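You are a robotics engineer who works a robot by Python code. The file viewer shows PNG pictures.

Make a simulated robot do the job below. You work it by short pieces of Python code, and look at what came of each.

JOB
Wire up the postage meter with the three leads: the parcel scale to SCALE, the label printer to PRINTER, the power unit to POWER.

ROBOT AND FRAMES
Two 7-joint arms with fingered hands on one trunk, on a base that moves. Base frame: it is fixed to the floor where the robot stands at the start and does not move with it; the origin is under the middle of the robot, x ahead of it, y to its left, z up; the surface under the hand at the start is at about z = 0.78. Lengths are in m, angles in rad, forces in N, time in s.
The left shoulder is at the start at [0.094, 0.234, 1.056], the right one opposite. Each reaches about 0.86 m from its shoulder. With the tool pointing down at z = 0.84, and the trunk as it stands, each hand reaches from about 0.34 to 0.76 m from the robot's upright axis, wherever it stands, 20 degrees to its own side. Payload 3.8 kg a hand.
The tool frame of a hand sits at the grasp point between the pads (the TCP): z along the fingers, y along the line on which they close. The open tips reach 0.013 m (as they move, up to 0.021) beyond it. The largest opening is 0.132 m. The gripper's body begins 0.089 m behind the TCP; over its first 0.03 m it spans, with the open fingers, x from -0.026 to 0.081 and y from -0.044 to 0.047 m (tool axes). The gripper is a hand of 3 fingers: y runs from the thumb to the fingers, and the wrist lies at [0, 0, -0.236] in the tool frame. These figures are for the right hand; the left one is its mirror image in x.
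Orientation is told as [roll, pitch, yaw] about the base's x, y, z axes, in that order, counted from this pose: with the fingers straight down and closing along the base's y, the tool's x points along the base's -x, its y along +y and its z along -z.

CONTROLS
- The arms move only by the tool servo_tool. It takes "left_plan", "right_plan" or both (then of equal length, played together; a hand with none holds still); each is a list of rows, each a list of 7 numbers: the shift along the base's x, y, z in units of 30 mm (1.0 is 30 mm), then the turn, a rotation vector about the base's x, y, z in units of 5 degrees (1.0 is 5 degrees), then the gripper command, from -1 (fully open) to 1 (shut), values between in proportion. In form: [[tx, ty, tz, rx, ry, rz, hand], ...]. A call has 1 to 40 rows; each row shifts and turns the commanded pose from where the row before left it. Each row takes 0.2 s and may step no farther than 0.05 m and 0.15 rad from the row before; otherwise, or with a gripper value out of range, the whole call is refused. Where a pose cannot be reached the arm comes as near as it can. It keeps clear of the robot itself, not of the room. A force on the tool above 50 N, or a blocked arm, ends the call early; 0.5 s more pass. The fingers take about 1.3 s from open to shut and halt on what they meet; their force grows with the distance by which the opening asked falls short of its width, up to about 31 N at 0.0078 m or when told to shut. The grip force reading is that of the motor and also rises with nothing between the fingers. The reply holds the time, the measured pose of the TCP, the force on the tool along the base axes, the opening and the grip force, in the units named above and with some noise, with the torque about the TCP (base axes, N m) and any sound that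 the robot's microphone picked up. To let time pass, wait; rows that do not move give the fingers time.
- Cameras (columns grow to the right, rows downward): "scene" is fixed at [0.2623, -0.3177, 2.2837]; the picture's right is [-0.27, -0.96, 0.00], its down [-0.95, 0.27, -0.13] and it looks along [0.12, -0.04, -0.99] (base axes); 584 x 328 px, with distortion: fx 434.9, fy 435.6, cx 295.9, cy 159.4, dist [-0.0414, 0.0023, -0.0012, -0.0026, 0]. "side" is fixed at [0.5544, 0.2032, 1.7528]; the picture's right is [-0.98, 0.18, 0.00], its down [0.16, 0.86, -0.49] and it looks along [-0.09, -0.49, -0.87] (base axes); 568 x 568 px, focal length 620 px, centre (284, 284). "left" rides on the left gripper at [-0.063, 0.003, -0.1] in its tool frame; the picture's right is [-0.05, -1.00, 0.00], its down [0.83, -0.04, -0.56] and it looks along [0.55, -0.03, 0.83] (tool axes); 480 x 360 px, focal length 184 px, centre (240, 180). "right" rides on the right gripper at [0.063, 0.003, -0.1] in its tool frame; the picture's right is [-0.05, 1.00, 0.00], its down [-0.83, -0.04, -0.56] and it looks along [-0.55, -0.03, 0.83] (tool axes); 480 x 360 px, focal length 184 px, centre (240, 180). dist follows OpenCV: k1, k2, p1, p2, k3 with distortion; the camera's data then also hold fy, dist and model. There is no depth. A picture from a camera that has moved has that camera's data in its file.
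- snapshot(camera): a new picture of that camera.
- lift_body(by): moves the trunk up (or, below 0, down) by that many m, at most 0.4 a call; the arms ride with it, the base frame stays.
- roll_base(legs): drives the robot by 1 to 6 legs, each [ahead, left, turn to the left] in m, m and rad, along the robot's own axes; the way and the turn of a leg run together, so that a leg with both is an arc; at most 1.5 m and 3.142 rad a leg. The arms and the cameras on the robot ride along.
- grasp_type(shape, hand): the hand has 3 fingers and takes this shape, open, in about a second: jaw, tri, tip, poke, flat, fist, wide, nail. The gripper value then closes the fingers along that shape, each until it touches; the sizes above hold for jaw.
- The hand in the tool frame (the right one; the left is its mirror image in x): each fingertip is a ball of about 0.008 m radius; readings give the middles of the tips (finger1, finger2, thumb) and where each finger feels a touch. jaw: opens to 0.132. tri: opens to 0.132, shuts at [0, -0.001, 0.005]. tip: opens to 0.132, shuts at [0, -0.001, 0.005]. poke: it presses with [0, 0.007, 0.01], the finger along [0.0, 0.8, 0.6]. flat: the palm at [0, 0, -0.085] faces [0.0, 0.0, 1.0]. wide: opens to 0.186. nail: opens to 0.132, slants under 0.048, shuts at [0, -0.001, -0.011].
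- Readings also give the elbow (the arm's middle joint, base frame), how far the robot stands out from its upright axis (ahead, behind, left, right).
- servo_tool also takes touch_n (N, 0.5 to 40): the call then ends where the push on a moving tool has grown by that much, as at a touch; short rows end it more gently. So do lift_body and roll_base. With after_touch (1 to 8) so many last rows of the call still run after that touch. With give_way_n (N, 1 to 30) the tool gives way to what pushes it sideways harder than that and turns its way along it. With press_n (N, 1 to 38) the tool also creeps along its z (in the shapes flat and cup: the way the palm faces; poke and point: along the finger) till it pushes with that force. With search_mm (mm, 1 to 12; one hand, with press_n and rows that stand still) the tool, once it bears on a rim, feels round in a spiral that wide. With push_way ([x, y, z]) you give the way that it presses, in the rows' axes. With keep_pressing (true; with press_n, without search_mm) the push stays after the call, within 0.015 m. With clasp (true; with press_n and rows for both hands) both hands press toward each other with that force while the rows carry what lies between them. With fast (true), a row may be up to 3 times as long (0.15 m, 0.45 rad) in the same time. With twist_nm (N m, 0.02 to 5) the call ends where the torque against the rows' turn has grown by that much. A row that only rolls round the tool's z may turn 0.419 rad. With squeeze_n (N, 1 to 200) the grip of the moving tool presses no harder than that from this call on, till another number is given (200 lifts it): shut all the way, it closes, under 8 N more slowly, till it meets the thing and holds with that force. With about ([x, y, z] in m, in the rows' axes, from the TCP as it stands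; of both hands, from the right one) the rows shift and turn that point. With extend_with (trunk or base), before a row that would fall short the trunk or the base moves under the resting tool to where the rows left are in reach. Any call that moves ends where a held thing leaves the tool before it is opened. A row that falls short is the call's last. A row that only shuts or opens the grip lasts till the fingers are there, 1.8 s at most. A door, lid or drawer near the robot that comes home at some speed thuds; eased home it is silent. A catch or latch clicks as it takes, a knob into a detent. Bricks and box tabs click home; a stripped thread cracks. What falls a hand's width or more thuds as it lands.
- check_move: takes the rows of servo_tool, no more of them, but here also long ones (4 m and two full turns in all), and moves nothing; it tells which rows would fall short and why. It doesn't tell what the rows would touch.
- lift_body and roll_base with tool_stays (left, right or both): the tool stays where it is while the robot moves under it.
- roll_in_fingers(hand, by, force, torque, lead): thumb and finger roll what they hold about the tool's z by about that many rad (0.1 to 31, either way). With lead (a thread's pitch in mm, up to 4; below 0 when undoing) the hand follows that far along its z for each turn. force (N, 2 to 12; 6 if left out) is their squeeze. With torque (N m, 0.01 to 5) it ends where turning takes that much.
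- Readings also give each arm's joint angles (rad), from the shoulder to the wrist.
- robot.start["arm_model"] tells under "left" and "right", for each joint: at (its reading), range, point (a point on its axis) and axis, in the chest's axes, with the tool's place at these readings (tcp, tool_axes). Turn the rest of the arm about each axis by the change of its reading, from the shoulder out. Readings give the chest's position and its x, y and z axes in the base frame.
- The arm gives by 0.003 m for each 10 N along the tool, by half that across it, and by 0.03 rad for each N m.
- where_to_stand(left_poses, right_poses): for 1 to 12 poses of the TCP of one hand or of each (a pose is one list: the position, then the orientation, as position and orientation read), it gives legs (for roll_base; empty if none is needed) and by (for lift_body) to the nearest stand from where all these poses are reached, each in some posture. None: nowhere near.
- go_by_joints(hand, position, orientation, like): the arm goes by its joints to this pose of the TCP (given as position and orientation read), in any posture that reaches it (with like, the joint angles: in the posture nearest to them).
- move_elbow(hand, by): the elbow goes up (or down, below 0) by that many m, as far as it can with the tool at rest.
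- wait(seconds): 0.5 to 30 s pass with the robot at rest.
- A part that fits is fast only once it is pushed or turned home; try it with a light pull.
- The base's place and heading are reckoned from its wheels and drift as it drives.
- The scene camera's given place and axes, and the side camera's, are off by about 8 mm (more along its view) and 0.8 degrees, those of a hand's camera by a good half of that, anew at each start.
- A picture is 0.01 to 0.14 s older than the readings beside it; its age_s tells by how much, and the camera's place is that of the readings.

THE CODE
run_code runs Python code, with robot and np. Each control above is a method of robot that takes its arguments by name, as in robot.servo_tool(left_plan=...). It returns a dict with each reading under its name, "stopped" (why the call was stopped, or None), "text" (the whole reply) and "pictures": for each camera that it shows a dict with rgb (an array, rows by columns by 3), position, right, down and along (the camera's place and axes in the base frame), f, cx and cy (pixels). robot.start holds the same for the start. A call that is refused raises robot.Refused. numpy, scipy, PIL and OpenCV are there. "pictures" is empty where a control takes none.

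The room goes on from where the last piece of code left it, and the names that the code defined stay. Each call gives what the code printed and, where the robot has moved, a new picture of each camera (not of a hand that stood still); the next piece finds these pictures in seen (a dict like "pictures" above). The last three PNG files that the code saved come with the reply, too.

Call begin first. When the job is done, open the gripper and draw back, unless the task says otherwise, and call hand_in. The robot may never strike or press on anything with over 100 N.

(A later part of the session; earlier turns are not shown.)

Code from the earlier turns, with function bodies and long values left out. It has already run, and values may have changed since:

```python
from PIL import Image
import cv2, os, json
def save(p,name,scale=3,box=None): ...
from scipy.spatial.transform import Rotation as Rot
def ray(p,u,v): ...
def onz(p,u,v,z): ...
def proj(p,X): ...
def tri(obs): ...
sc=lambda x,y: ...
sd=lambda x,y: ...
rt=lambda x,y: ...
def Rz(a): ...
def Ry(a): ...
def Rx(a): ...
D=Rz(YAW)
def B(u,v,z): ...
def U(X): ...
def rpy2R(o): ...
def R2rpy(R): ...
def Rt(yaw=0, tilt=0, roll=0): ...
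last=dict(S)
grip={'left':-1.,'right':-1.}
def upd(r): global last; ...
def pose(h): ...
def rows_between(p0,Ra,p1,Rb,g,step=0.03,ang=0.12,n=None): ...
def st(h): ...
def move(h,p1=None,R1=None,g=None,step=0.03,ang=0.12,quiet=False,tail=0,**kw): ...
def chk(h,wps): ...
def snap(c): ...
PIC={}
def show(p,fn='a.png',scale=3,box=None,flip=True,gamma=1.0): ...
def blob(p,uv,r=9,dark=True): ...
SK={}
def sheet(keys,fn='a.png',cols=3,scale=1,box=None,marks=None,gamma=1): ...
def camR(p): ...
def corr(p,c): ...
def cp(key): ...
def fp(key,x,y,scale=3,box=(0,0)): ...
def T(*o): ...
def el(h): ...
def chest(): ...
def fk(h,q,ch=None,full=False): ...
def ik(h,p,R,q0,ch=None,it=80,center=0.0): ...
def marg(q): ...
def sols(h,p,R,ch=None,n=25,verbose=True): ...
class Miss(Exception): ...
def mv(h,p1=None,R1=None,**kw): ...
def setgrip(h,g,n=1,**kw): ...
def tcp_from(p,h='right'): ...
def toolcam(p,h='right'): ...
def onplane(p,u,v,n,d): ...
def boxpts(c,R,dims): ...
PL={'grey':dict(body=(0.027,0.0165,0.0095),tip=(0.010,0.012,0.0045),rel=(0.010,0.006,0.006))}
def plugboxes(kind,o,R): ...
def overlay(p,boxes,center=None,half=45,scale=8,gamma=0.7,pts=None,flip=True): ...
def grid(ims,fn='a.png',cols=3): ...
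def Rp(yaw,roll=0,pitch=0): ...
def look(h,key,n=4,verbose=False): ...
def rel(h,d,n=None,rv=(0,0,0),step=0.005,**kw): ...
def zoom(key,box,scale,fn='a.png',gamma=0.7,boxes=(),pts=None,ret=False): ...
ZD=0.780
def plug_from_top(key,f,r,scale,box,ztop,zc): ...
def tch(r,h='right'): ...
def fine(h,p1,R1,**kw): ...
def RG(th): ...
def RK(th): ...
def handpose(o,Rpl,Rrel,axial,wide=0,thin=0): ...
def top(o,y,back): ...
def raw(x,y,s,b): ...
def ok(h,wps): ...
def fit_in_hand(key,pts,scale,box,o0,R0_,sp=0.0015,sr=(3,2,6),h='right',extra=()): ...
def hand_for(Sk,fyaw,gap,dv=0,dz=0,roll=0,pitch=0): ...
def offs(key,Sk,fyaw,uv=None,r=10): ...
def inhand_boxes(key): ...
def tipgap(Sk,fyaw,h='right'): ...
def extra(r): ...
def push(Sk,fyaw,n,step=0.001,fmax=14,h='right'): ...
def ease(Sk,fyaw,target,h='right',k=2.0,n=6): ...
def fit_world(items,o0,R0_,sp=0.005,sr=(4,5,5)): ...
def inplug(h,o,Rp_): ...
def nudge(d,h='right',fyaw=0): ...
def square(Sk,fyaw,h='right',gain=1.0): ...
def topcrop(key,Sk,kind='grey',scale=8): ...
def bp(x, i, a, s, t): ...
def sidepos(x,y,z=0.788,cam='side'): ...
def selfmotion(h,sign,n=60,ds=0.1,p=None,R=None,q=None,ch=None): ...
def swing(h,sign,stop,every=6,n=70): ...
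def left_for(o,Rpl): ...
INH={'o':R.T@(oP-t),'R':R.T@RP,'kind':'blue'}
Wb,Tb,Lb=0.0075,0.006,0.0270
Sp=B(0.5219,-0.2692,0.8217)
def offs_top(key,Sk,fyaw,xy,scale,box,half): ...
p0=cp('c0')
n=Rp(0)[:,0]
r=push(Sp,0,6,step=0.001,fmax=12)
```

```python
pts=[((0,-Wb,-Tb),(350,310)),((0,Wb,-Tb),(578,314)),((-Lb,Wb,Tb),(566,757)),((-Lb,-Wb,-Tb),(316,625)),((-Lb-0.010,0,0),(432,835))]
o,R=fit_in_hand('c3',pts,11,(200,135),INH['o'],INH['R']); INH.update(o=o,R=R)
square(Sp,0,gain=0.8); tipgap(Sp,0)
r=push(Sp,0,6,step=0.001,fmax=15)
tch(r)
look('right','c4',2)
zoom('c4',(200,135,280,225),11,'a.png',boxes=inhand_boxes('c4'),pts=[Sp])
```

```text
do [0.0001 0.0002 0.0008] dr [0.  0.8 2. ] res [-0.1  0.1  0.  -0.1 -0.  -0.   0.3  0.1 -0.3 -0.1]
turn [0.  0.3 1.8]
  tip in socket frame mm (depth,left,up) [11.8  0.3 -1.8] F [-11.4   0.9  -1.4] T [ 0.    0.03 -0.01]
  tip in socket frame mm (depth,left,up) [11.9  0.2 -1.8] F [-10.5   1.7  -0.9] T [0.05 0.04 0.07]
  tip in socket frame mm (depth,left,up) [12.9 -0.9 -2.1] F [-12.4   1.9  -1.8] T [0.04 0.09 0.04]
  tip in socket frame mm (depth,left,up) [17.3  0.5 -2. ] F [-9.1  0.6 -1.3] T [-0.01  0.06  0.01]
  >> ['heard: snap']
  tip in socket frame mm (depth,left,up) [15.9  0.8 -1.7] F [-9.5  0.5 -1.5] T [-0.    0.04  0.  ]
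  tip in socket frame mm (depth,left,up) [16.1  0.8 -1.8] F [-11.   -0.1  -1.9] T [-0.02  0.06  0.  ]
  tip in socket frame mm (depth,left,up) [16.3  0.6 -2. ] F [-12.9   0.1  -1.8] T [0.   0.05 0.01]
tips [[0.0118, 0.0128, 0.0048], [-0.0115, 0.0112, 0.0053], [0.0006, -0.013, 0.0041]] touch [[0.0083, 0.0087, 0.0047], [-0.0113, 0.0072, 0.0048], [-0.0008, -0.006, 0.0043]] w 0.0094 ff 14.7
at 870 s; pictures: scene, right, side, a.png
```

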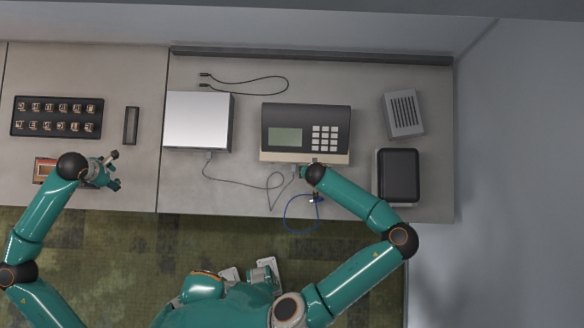

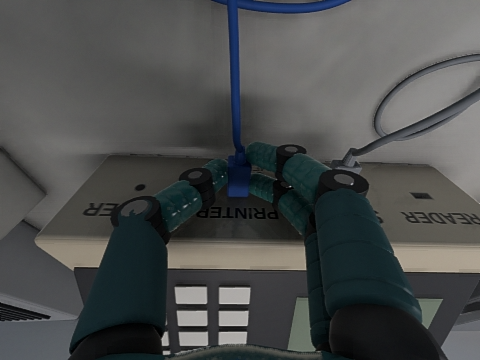

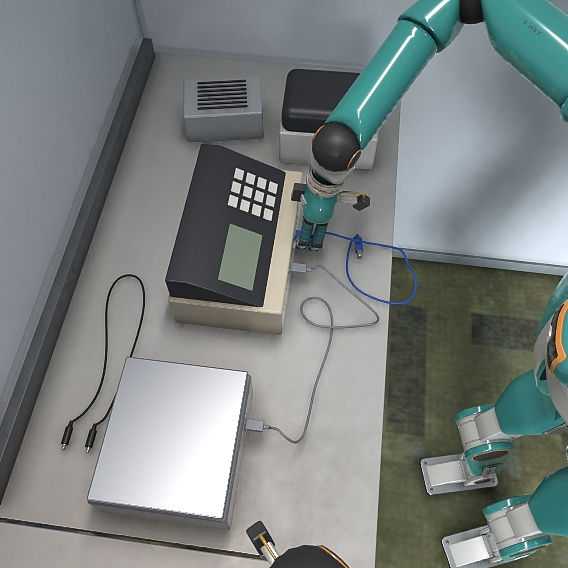

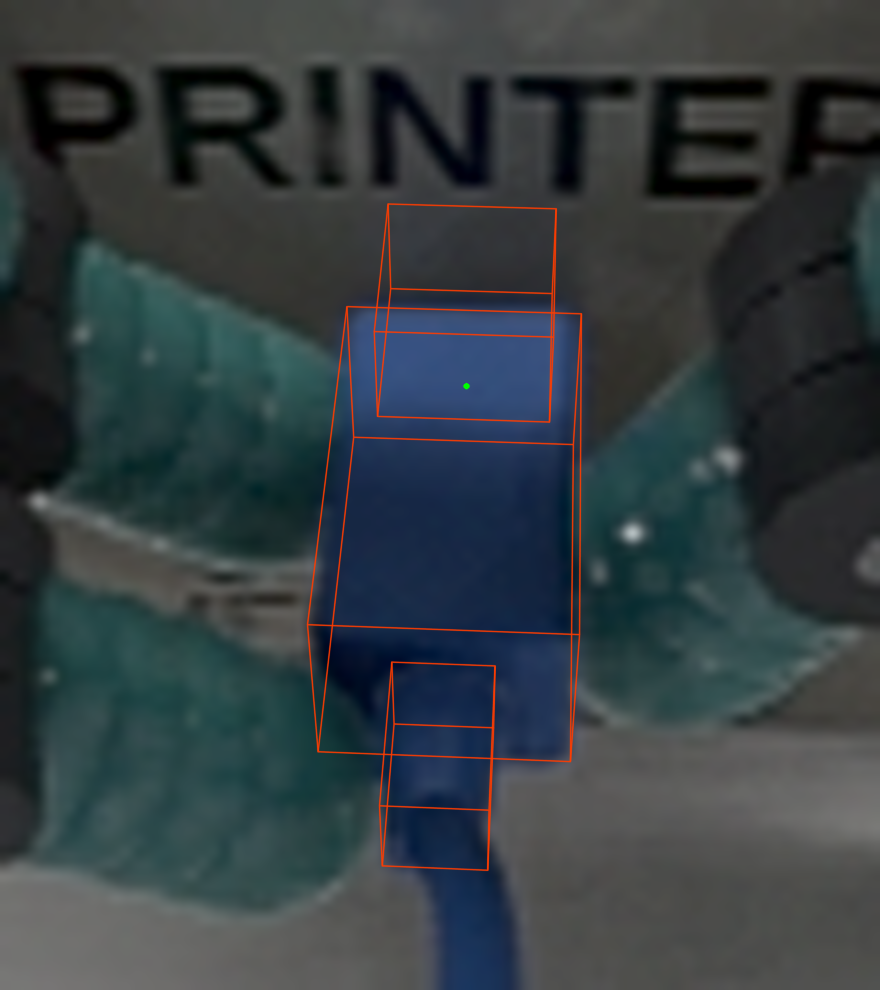

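```python
r=push(Sp,0,2,step=0.001,fmax=15)
ease(Sp,0,0)
ease(Sp,0,2.0)
ease(Sp,0,0)
r=setgrip('right',0.55,3); tch(r)
r=rel('right',[-0.006,0,0.03],step=0.004,touch_n=3); st('right')
mv('right',B(0.545,-0.2685,0.915),Rt(0,-8),step=0.012)
look('right','ctop',3)
Image.fromarray(topcrop('ctop',Sp,'blue')).save('a.png')
```

```text
tip in socket frame mm (depth,left,up) [16.4  0.6 -2.1] F [-13.4   0.3  -1.1] T [-0.01  0.05  0.04]
  tip in socket frame mm (depth,left,up) [16.9  0.3 -3.1] F [-15.7   0.5  -0.7] T [-0.01  0.06  0.03]
  tip in socket frame mm (depth,left,up) [16.5  0.2 -2.7] F [-9.2  0.1 -2.2] T [-0.02  0.04  0.05]
  tip in socket frame mm (depth,left,up) [16.5 -0.8 -1.5] F [-3.9 -0.3 -3.2] T [-0.03  0.01  0.01]
  tip in socket frame mm (depth,left,up) [16.3  0.2 -1.3] F [-1.6 -1.3 -4. ] T [0.01 0.06 0.03]
  tip in socket frame mm (depth,left,up) [16.   0.1 -1.4] F [ 0.8 -0.6 -3.2] T [0.03 0.06 0.05]
  tip in socket frame mm (depth,left,up) [16.  -0.  -1.5] F [ 0.3 -0.  -2.4] T [-0.01  0.03  0.05]
  tip in socket frame mm (depth,left,up) [15.9  0.2 -1.5] F [ 2.5 -0.6 -2.8] T [ 0.03 -0.01  0.03]
  tip in socket frame mm (depth,left,up) [16.   0.2 -1.5] F [ 0.4 -0.2 -2.5] T [-0.03  0.01  0.01]
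tips [[0.0117, 0.0228, 0.005], [-0.0118, 0.0238, 0.0062], [0.0003, -0.0238, 0.004]] touch None w 0.0296 ff 0.1
right uvz [ 0.4974 -0.2713  0.8588] rpy [ -0.4 -10.    5.5] F(uvz) [ 0.7 -1.2 -0.2] w 0.0298 ff 0.0 stop None
right uvz [ 0.5322 -0.2677  0.9106] rpy [-0.5  9.9  1.2] F(uvz) [-22.8  -1.9  -5.6] w 0.0311 ff 0.0 stop None
  OFF by 0.0136 0.04
right elbow [ 0.3353 -0.439   1.1974] [1.18, 1.419, -1.157, 1.569, 1.728, -1.518, -0.876]
157, 1.569, 1.728, -1.518, -0.876]
right_elbow: [0.1832, -0.5211, 1.1974]
right joints allow a turn about the tool's z of: [3.84, -2.094]
trunk travel left (down, up): [-0.478, 0.003]
robot x, y, heading: [0.0011, -0.001, 0.001]
stands out: [0.59, 0.28, 0.456, 0.587]
chest position: [-0.0167, -0.0012, 1.181]
chest axes: [[0.9903, -0.0001, -0.1387], [0.0001, 1.0, -0.0004], [0.1387, 0.0004, 0.9903]]
Traceback (most recent call last):
  File "code148", line 7, in <module>
    mv('right',B(0.545,-0.2685,0.915),Rt(0,-8),step=0.012)
    ~~^^^^^^^^^^^^^^^^^^^^^^^^^^^^^^^^^^^^^^^^^^^^^^^^^^^^
  File "code16", line 9, in mv
    el(h); print(r['text'][-400:]); raise Miss('missed')
                                    ^^^^^^^^^^^^^^^^^^^^
Miss: missed
at 885 s; pictures: scene, right, side
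```

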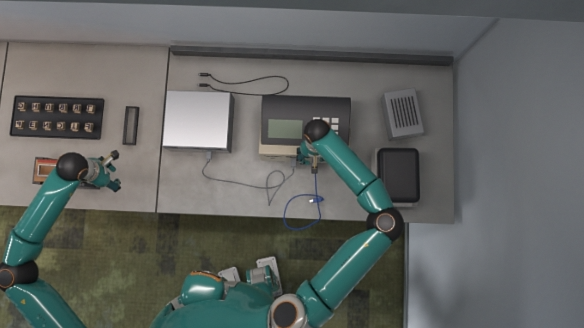

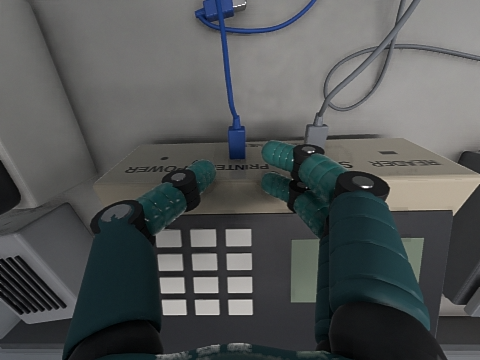

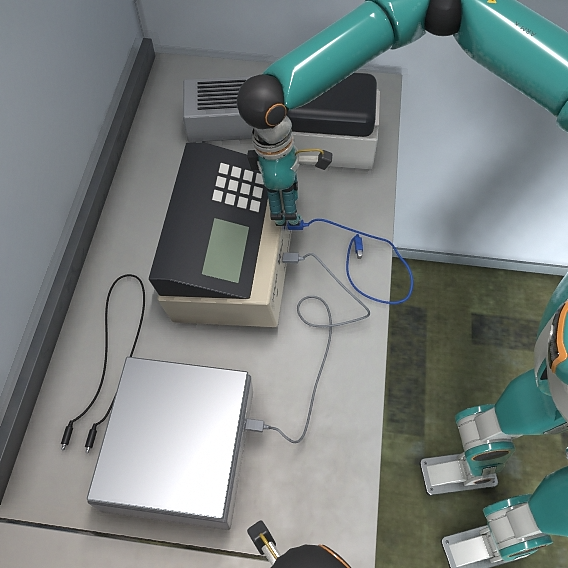

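```python
tch(last)
pA=B(0.4974,-0.2713,0.8588); RA=Rt(5.5,10,-0.4); pBc=B(0.545,-0.2685,0.915); RBc=Rt(0,-8)
dp=(pA-pBc); rv=Rot.from_matrix(RA@RBc.T).as_rotvec()
N=60
row=list(map(float,np.r_[dp/N/0.03,np.degrees(rv)/N/5,grip['right']]))
for k in range(3):
    r=upd(robot.servo_tool(right_plan=[row]*10)); st('right'); extra(r); print(r.get('right_touch'))
```

```text
tips [[0.0117, 0.0228, 0.005], [-0.0121, 0.0232, 0.0044], [0.0003, -0.0238, 0.004]] touch [None, [-0.0167, 0.0206, 0.0141], None] w 0.0311 ff 0.0
right uvz [ 0.5252 -0.2675  0.899 ] rpy [-0.6  7.3  2.2] F(uvz) [-19.8  -1.7  -8.7] w 0.0308 ff 0.1 stop None
[None, [-0.0155, 0.0219, 0.0139], None]
right uvz [ 0.5282 -0.2688  0.8952] rpy [-0.2  1.9  1.6] F(uvz) [ 0.6  0.1 -0.8] w 0.0306 ff 0.2 stop None
None
right uvz [ 0.5211 -0.27    0.8874] rpy [-0.2 -1.3  2.6] F(uvz) [0.1 0.3 0.2] w 0.0306 ff 0.0 stop None
None
at 893 s; pictures: scene, right, side
```

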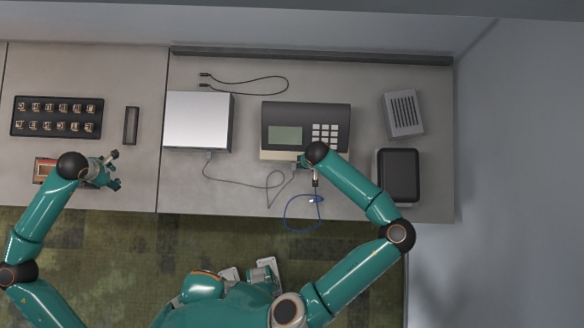

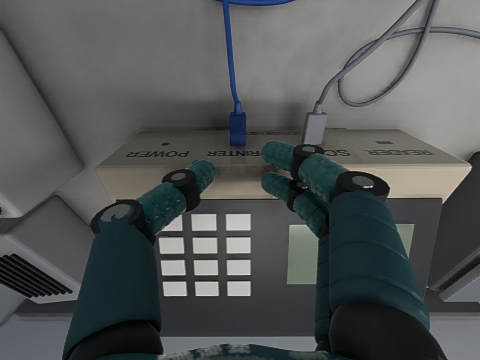

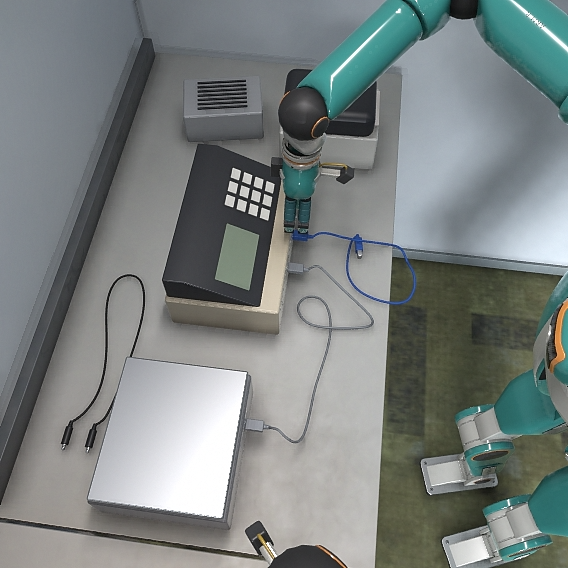

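```python
rel('right',[0,0,0.035],step=0.007,touch_n=3); st('right')
mv('right',B(0.555,-0.2685,0.925),Rt(0,-8),step=0.008,touch_n=3)
look('right','ctop',3)
a=topcrop('ctop',Sp,'blue'); b=topcrop('ctop',SK['SCALE'])
Image.fromarray(np.hstack([a,b])).save('a.png')
zoom('ctop',(40,100,440,360),3,'b.png',pts=[SK[k] for k in ('READER','SCALE','PRINTER','POWER')])
```

```text
right uvz [ 0.5205 -0.2685  0.9204] rpy [-0.2 -1.3  2.7] F(uvz) [-0.6  0.  -0.3] w 0.0306 ff 0.1 stop None
right uvz [ 0.5555 -0.2685  0.9259] rpy [0.3 8.3 0.1] F(uvz) [-0.1  0.6 -0.5] w 0.0306 ff 0.0 stop None
ctop cam [ 0.5075 -0.265   1.0351]
ctop cam [ 0.5075 -0.265   1.0351]
at 898 s; pictures: scene, right, side, a.png, b.png
```

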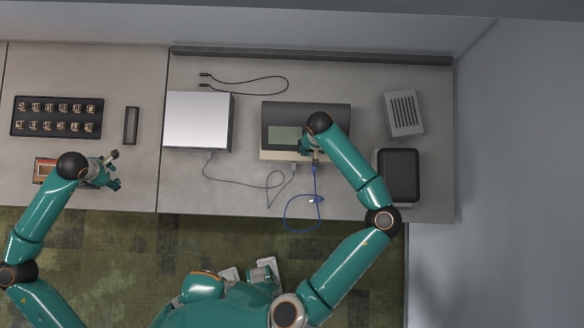

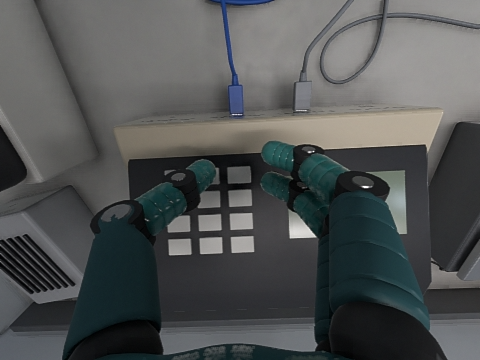

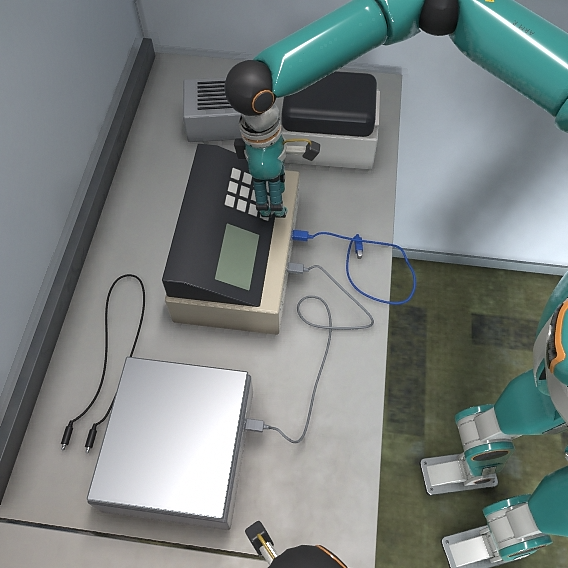

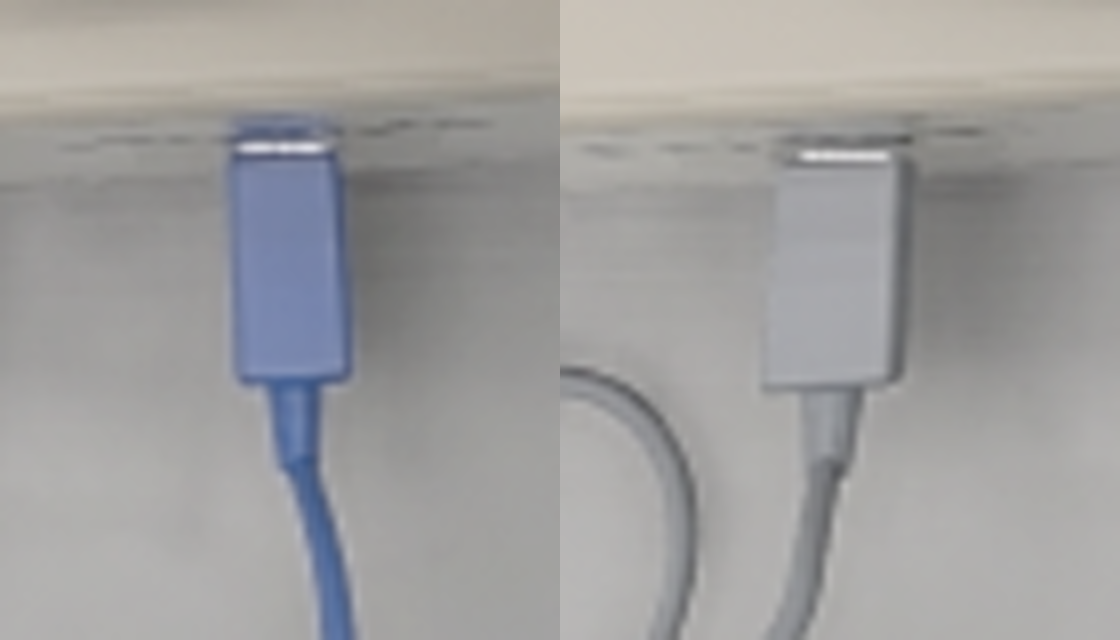

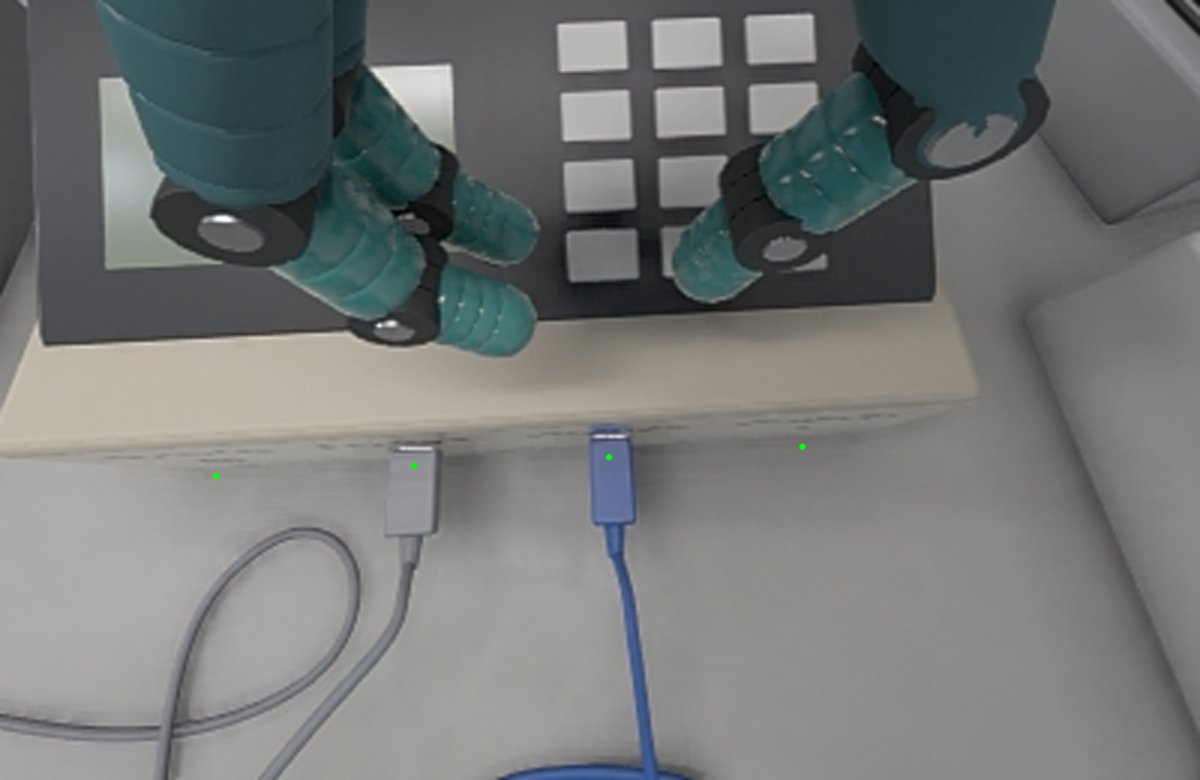

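```python
for k in ('READER','SCALE','PRINTER','POWER'): SK[k]=SK[k]+D@np.array([0.0068,0,0])
mv('right',B(0.47,-0.27,0.93),Rt(-30,0),step=0.02,touch_n=4)
mv('right',B(0.41,-0.28,0.90),Rt(-85,0),step=0.02,touch_n=4); el('right')
look('right','d0',3)
zoom('d0',(120,120,360,360),4,'a.png')
s=snap('side')['rgb']
Image.fromarray(cv2.resize(s[200:385,270:450],None,fx=5,fy=5,interpolation=cv2.INTER_CUBIC)).save('b.png')
```

```text
right uvz [ 0.4676 -0.2699  0.931 ] rpy [  0.1   0.2 -29.8] F(uvz) [ 1.4  0.3 -0.1] w 0.0306 ff 0.2 stop None
right uvz [ 0.4117 -0.28    0.9001] rpy [ -0.1   0.2 -85.4] F(uvz) [ 0.1 -0.4  0.3] w 0.0306 ff 0.1 stop None
right elbow [ 0.2468 -0.5014  1.2521] [0.977, 1.805, -1.145, 2.238, 1.578, -1.161, 0.951]
at 906 s; pictures: scene, right, side, a.png, b.png
```

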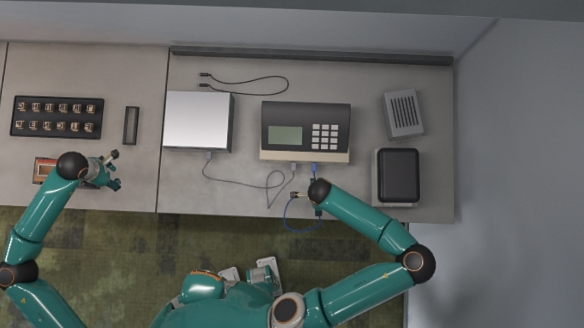

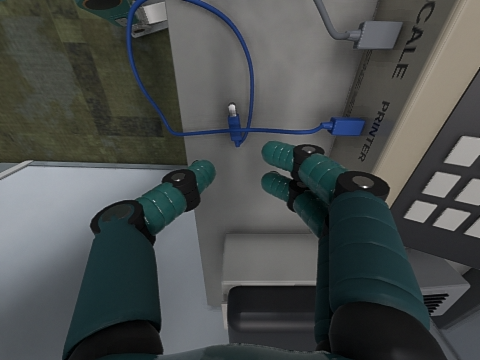

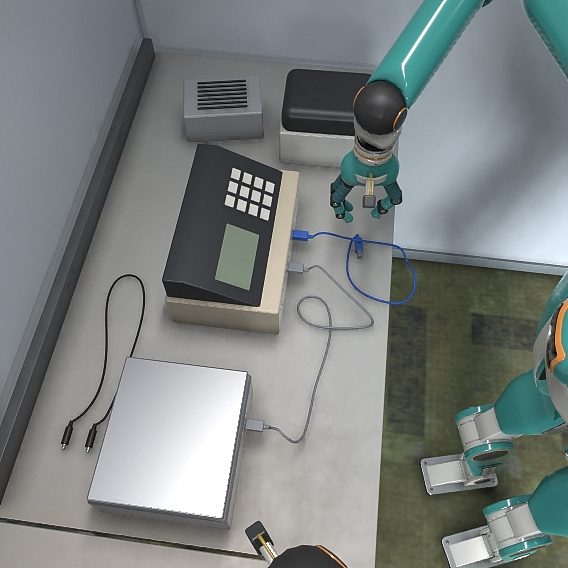

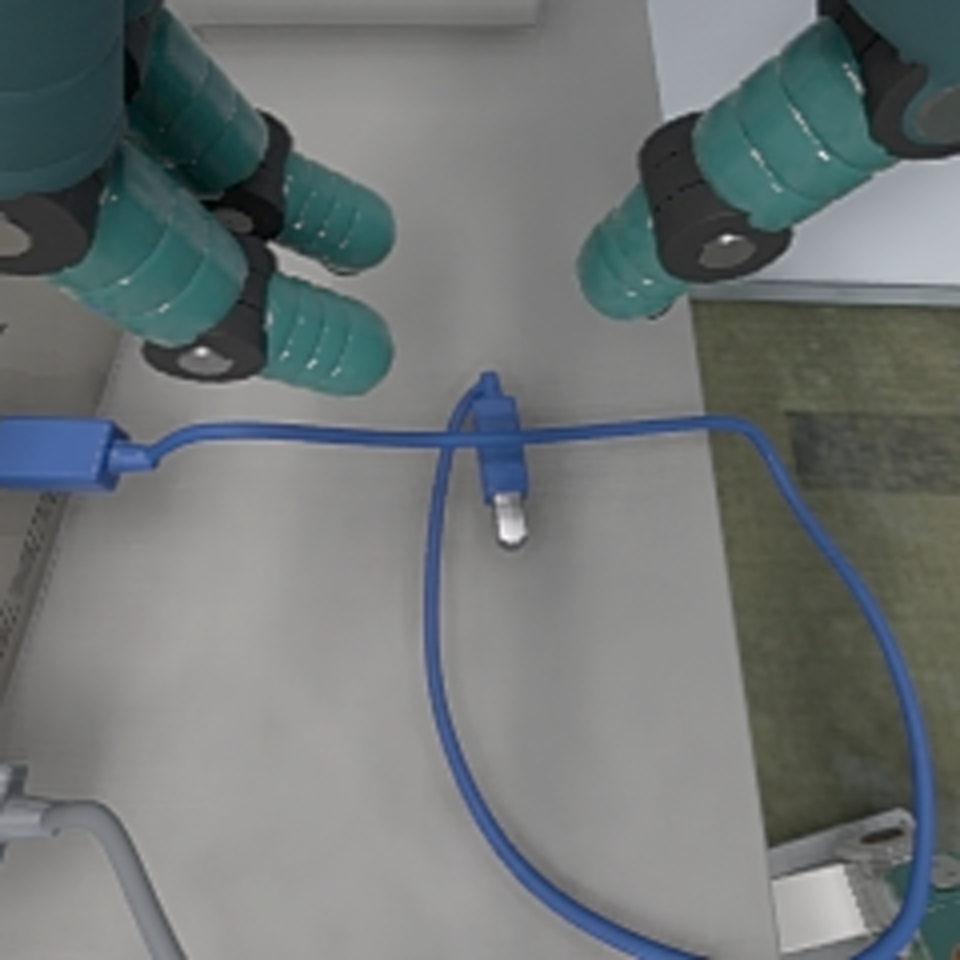

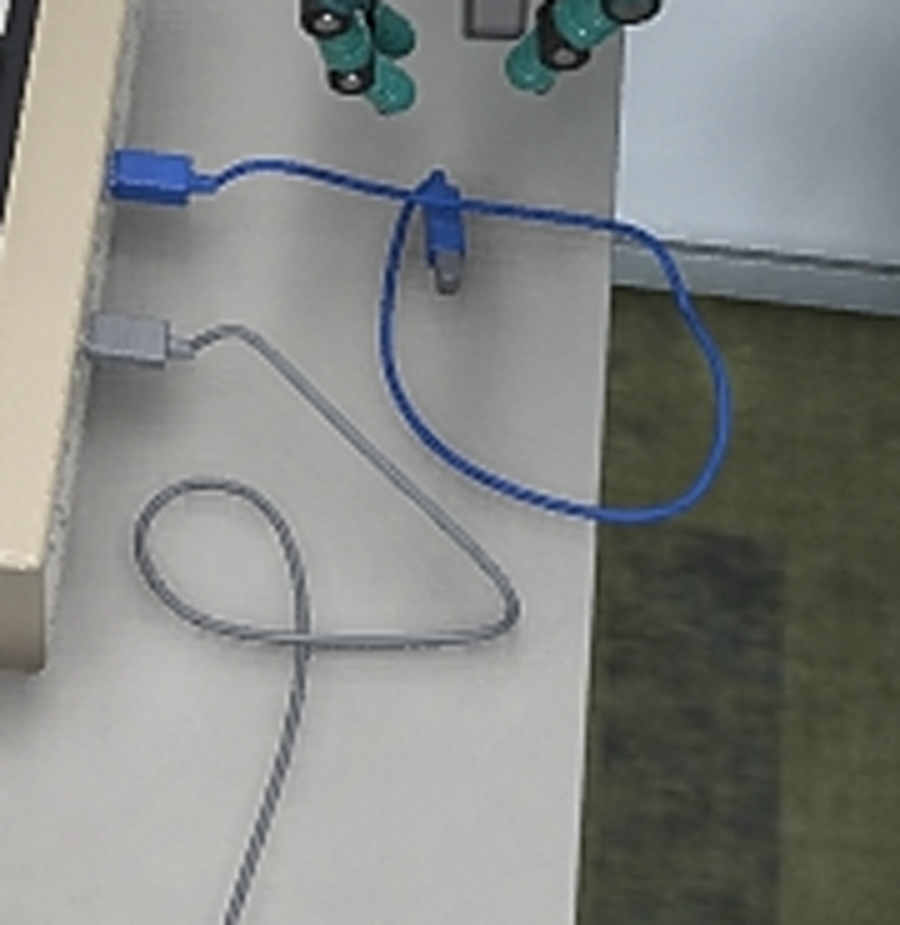

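```python
oA,yA=plug_from_top('d0',(506,493),(493,398),4,(120,120),ZD+0.0155,ZD+0.0078)
# height of the crossing strand from two views
p1=cp('d0'); s=snap('side')
mv('right',B(0.47,-0.22,1.02),Rt(0,0),step=0.025); el('right')
r=upd(robot.roll_base(legs=[[0,0,float(np.radians(-38))]]))
print(r['text'][-600:]); st('right'); st('left'); el('right'); el('left')
```

```text
front [ 0.4051 -0.2691  0.7955] rear [ 0.4092 -0.2962  0.7955] len 0.0274 yaw 98.8
right uvz [ 0.4727 -0.2215  1.0223] rpy [ 0.2 -0.4  0.4] F(uvz) [0.3 0.1 0.7] w 0.0306 ff 0.1 stop None
  OFF by 0.0038 0.01
right elbow [ 0.2974 -0.4692  1.2523] [1.292, 1.637, -0.984, 2.037, 1.78, -1.564, -0.525]
 [-0.4, -0.2, -1.2]
right_wrist_torque: [-0.04, 0.0, -0.02]
right_gripper_width: 0.0306
right_finger_force: 0.0
right_shape: jaw
right_fingertips: [[0.0117, 0.0228, 0.005], [-0.0121, 0.0232, 0.0044], [0.0003, -0.0238, 0.004]]
right_joint angles: [1.29, 1.639, -0.984, 2.039, 1.78, -1.56, -0.522]
right_elbow: [-0.2097, -0.5151, 1.254]
trunk travel left (down, up): [-0.476, 0.006]
robot x, y, heading: [-0.0024, 0.0009, -0.64]
stands out: [0.592, 0.28, 0.457, 0.609]
chest position: [-0.0097, 0.0083, 1.1784]
chest axes: [[0.7922, -0.5916, -0.1498], [0.5983, 0.8013, 0.0001], [0.12, -0.0897, 0.9887]]
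right uvz [ 0.2453 -0.461   1.0205] rpy [  0.2  -0.4 -36.4] F(uvz) [-0.3 -0.3 -1.2] w 0.0306 ff 0.0 stop None
left uvz [0.5599 0.0007 1.    ] rpy [ -0.3   0.1 -86.4] F(uvz) [-0.1  1.   0.8] w 0.02 ff 0.0 stop None
right elbow [-0.0403 -0.5547  1.254 ] [1.29, 1.639, -0.984, 2.039, 1.78, -1.56, -0.522]
left elbow [0.424  0.2648 1.206 ] [1.56, 0.902, -1.136, 1.436, -1.545, 1.674, -1.887]
at 911 s; pictures: scene, right, left, side
```

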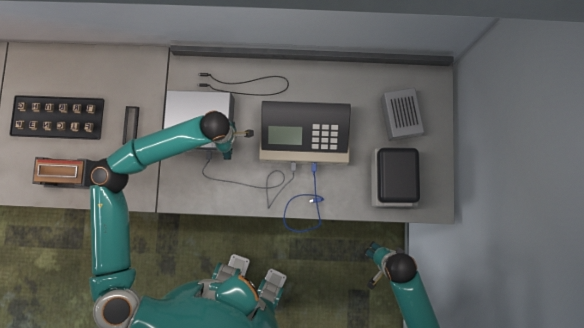

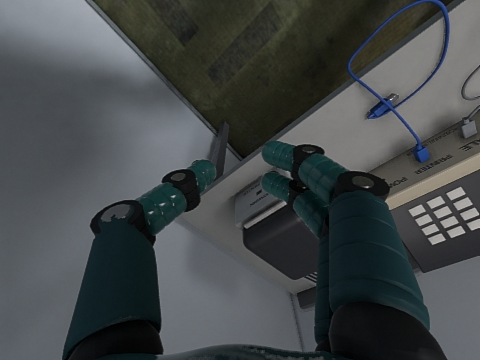

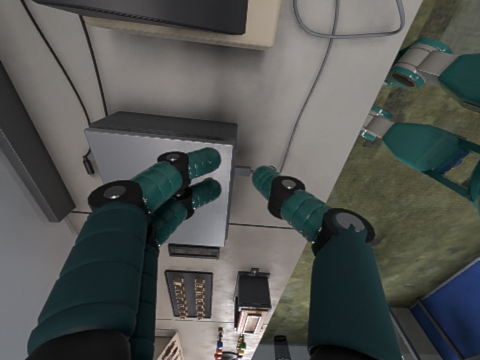

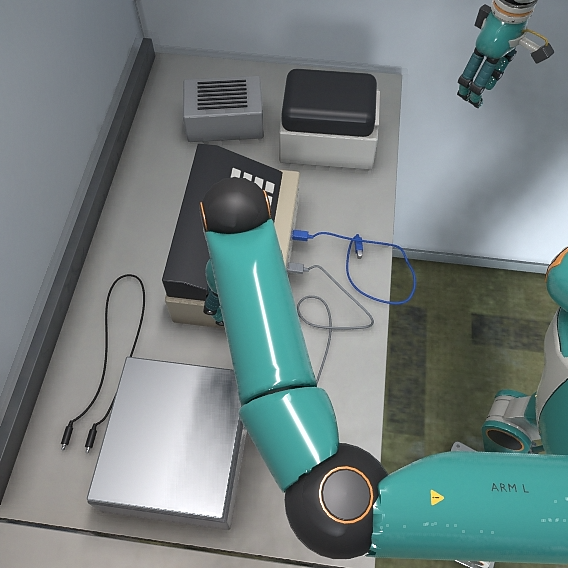

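```python
print(ok('right',[(B(0.30,-0.545,0.95),Rt(0,12)),(B(0.33,-0.545,0.83),Rt(6,12)),(B(0.375,-0.545,0.827),Rt(6,12))]))
mv('right',B(0.29,-0.53,0.95),Rt(0,12),step=0.025); el('right')
mv('right',B(0.315,-0.545,0.84),Rt(0,15),step=0.015,touch_n=4); el('right')
setgrip('right',0.3,2)
look('right','n0',4)
zoom('n0',(90,40,390,260),4,'a.png')
```

```text
every row is in reach
right uvz [ 0.2917 -0.5312  0.9486] rpy [  0.1 -11.7   0.1] F(uvz) [0.2 0.3 0.1] w 0.0306 ff 0.0 stop None
right elbow [-0.054  -0.5528  1.2283] [1.075, 1.637, -1.011, 1.868, 1.639, -1.197, -1.377]
right uvz [ 0.3142 -0.5411  0.8425] rpy [ -0.1 -15.2   0.1] F(uvz) [-0.5  0.6 -0.5] w 0.0306 ff 0.0 stop None
  OFF by 0.0047 0.005
right elbow [-0.026  -0.5563  1.1756] [0.949, 1.48, -1.114, 1.733, 1.471, -0.949, -1.382]
at 921 s; pictures: scene, right, side, a.png
```

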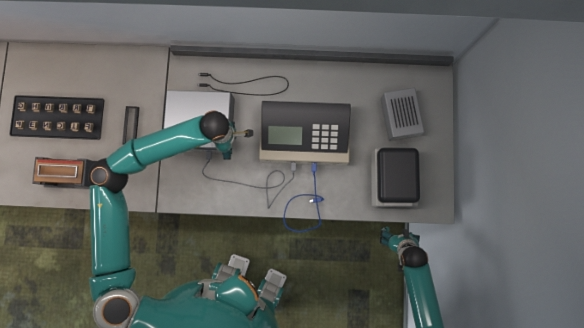

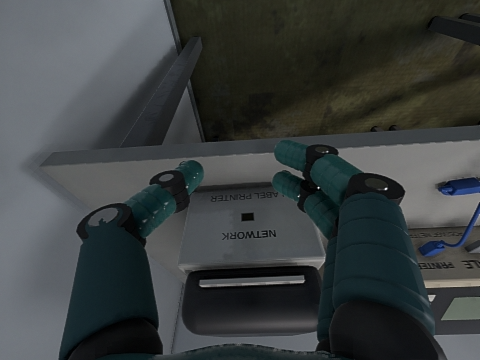

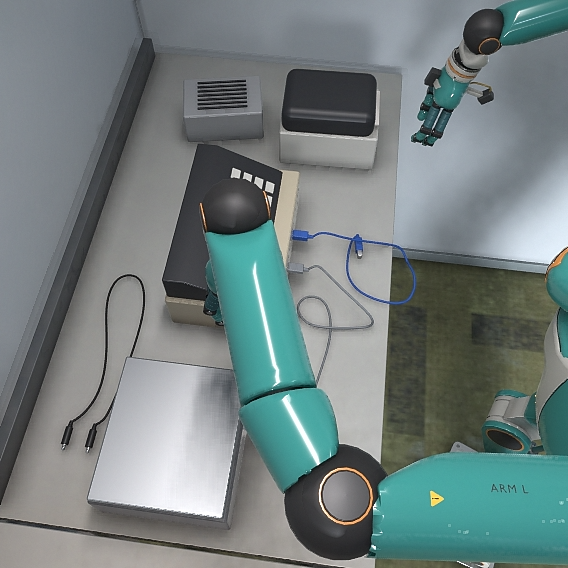

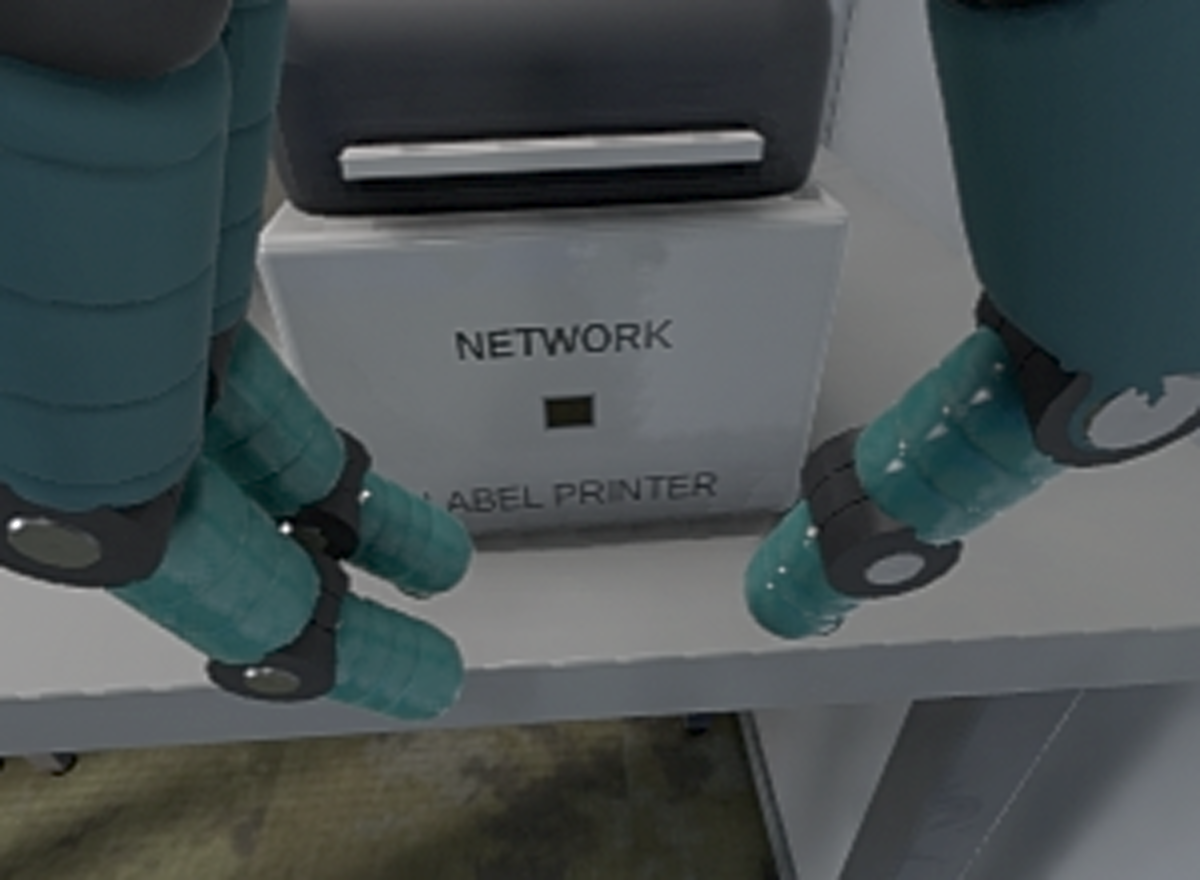

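```python
for k,(pp,RR) in zip(('n1','n2','n3'),((B(0.335,-0.50,0.83),Rt(-8,15)),(B(0.335,-0.575,0.83),Rt(8,15)),(B(0.35,-0.535,0.86),Rt(0,12)))):
    mv('right',pp,RR,step=0.015,touch_n=4); look('right',k,4)
ims=[zoom(k,(110,40,370,240),3,ret=True) for k in ('n0','n1','n2','n3')]
Image.fromarray(np.vstack([np.hstack(ims[:2]),np.hstack(ims[2:])])).save('a.png')
```

```text
right uvz [ 0.3354 -0.5003  0.8303] rpy [  0.1 -15.2  -8.3] F(uvz) [-0.8  0.7  0.2] w 0.0461 ff 0.2 stop None
right uvz [ 0.3335 -0.576   0.8272] rpy [  0.2 -14.7   8.2] F(uvz) [ 0.1  0.  -0.1] w 0.0461 ff 0.0 stop None
  OFF by 0.0033 0.007
right uvz [ 0.3489 -0.5358  0.8604] rpy [  0.2 -11.9   0.1] F(uvz) [0. 0. 0.] w 0.0461 ff 0.1 stop None
at 936 s; pictures: scene, right, side, a.png
```

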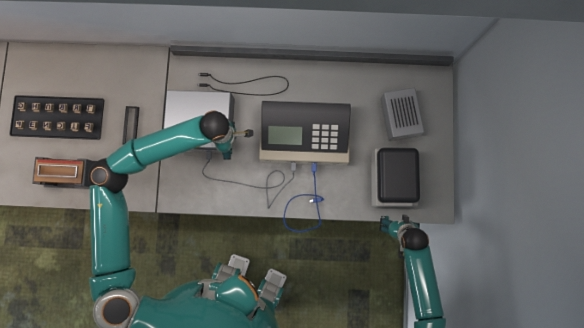

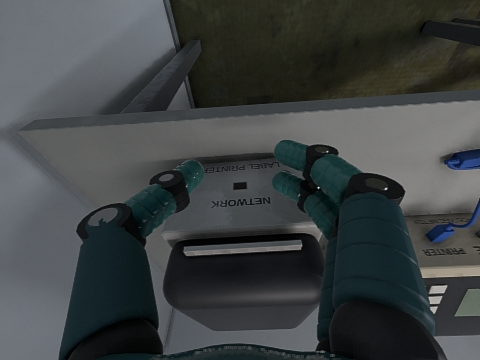

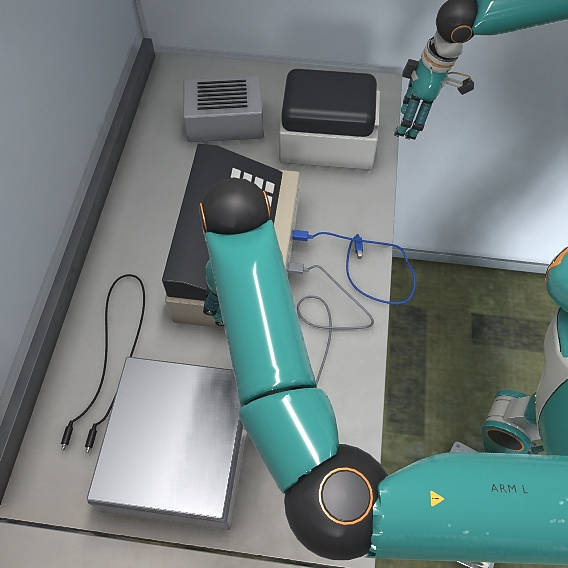

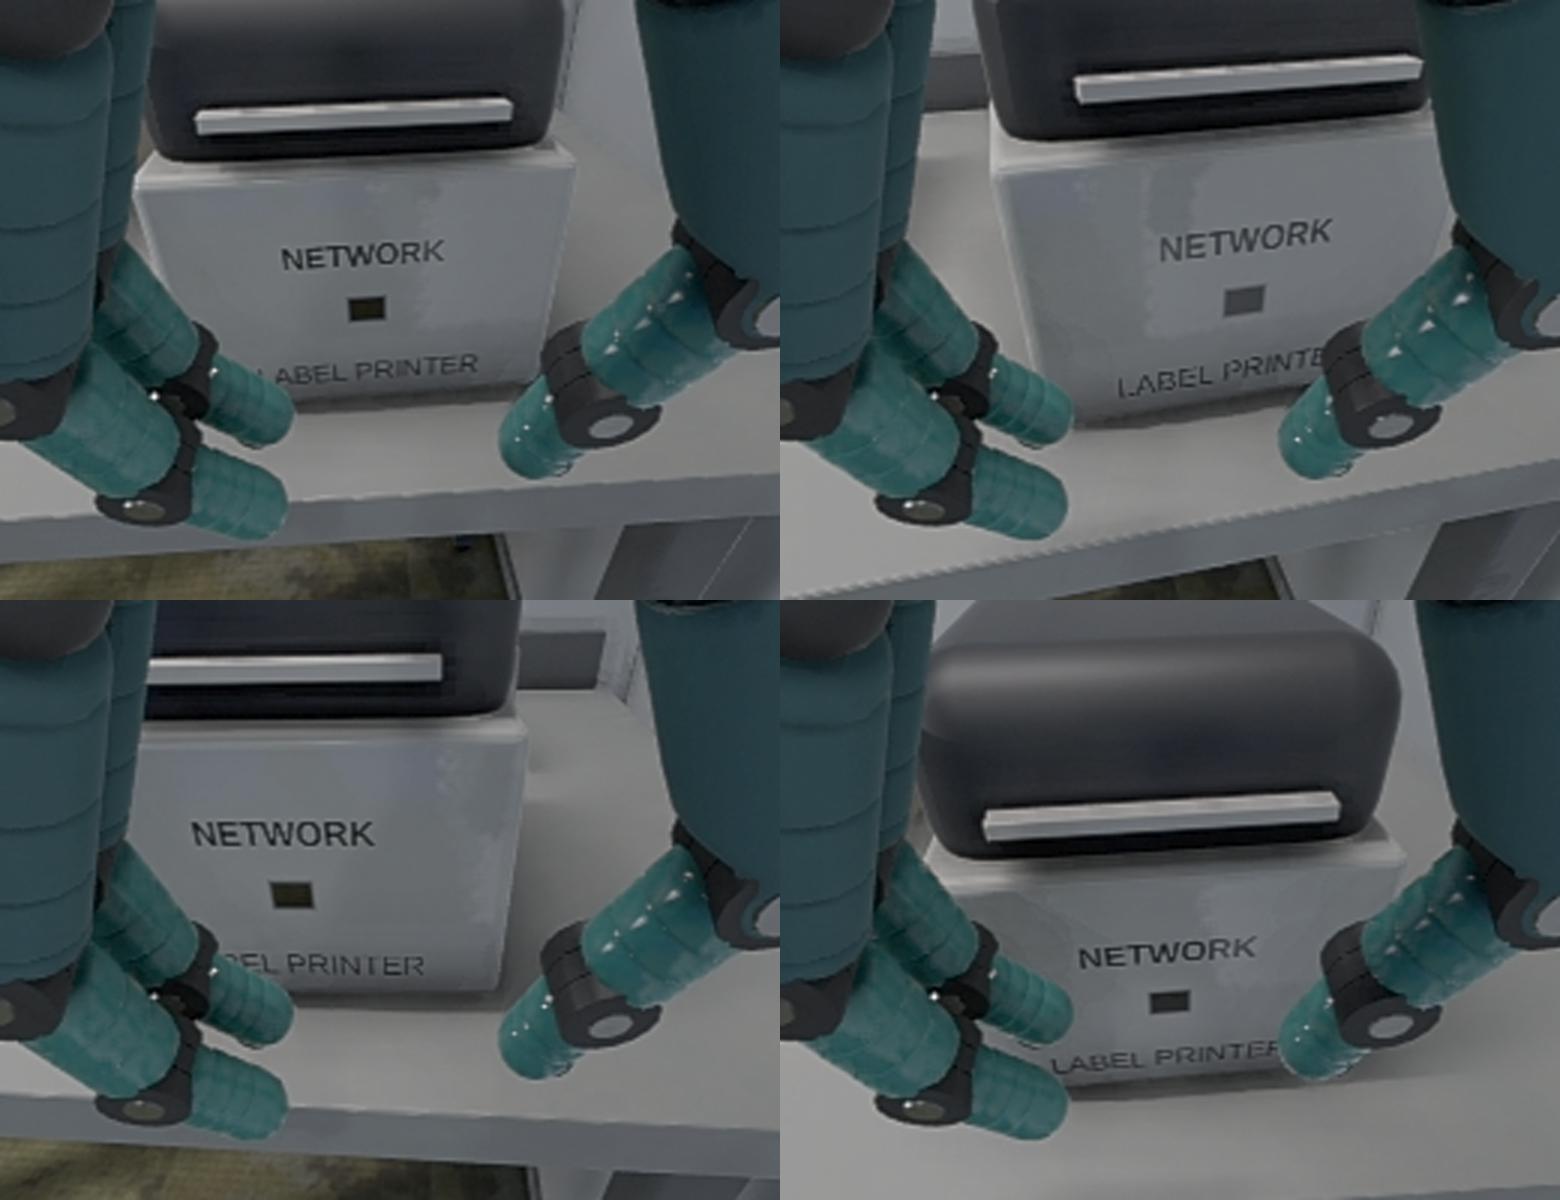

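```python
bb=(110,40)
g={'n0':(366,309),'n1':(1245-780,301),'n2':(292,895-600),'n3':(1169-780,1002-600)}
obs=[]
for k,xy in g.items():
    p=cp(k); b_=blob(p,raw(*xy,3,bb),10); print(k,np.round(raw(*xy,3,bb),1),np.round(b_,1)); obs.append((p,b_[0],b_[1]))
SN,e=tri(obs); print(U(SN),e)
# tear bar: front lower corners
Lb_=T(('n0',198,135,3,bb),('n1',1080-780,103,3,bb),('n3',988-780,840-600,3,bb))
Rb_=T(('n0',512,121,3,bb),('n1',1421-780,78,3,bb),('n2',441,680-600,3,bb),('n3',1339-780,818-600,3,bb))
zb=(Lb_[2]+Rb_[2])/2
for k,a,b in (('n0',(198,135),(512,121)),('n1',(300,103),(641,78)),('n3',(208,240),(559,218))):
    A_=onz(*fp(k,*a,3,bb),zb); B_=onz(*fp(k,*b,3,bb),zb); d=U(A_-B_); print(k,'yaw',np.degrees(np.arctan2(d[1],d[0]))-90)
d=U(Lb_-Rb_); print('tri yaw',np.degrees(np.arctan2(d[1],d[0]))-90)
# desk edge
for k,a,b in (('n0',(0,517),(779,470)),('n1',(10,592),(779,458)),('n2',(0,493),(779,524))):
    A_=onz(*fp(k,*a,3,bb),ZD); B_=onz(*fp(k,*b,3,bb),ZD); d=U(A_-B_); print(k,'desk',U(A_),U(B_),np.degrees(np.arctan2(d[1],d[0]))-90)
SK['NET']=SN
```

```text
n0 [248. 217.] [247.7 217.   93.3]
n1 [215.  219.7] [215.3 219.7 116.4]
n2 [272.7 221.7] [272.6 221.5 121.2]
n3 [240.3 186. ] [240.1 186.   91.2]
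[ 0.4022 -0.5355  0.8216] [0.0002, 0.0006, 0.0005, 0.0008]
[ 0.4002 -0.4899  0.8811] [0.0004, 0.0006, 0.0005]
[ 0.4055 -0.581   0.8811] [0.0003, 0.0005, 0.0002, 0.0003]
n0 yaw 3.5371453860889943
n1 yaw 3.249184593501809
n3 yaw 3.390169592029693
tri yaw 3.303029495064834
n0 desk [ 0.3479 -0.4114  0.78  ] [ 0.3536 -0.6771  0.78  ] 1.2342821725556519
n1 desk [ 0.3495 -0.3958  0.78  ] [ 0.3523 -0.6309  0.78  ] 0.6988112599731267
n2 desk [ 0.348  -0.4495  0.78  ] [ 0.3548 -0.6829  0.78  ] 1.6505990758420808
at 936 s; pictures: none, as the robot has not moved
```

```python
mv('right',B(0.28,-0.52,0.90),Rt(0,10),step=0.02)
mv('right',B(0.26,-0.50,1.0),Rt(10,0),step=0.025)
oA=B(0.4103,-0.2613,0.7878); yA=99.9
pl,Rl=handpose(oA,Rp(yA,90),RG(9),-0.006,0.0045)
print(ok('left',[(B(0.44,-0.15,0.97),Rl),(pl+[0,0,0.06],Rl),(pl,Rl)]))
grip['left']=0.68
mv('left',B(0.44,-0.15,0.97),Rl,step=0.03)
mv('left',pl+D@np.array([0,0.015,0.045]),Rl,step=0.02,touch_n=4); el('left')
look('left','al0',3)
zoom('al0',(140,120,340,320),5,'a.png',boxes=plugboxes('blue',oA,Rp(yA,90)))
```

```text
right uvz [ 0.281  -0.5205  0.9013] rpy [ -0.4 -10.4  -0.3] F(uvz) [-0.6  0.5 -0.1] w 0.0461 ff 0.1 stop None
right uvz [ 0.2593 -0.4983  0.9979] rpy [ 0.2  0.4 10.2] F(uvz) [-0.2  0.2  0.8] w 0.0461 ff 0.0 stop None
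every row is in reach
left uvz [ 0.4398 -0.1504  0.9688] rpy [ -0.   -8.9 -80. ] F(uvz) [-1.3  0.  -1. ] w 0.0205 ff 0.1 stop None
left uvz [ 0.4115 -0.2503  0.842 ] rpy [ -0.1  -8.9 -80. ] F(uvz) [ 1.1 -0.2  0.2] w 0.0205 ff 0.0 stop None
left elbow [0.3883 0.0806 1.1109] [1.487, 0.257, -1.304, 1.255, -1.827, 1.318, -1.347]
at 949 s; pictures: scene, right, left, side, a.png
```

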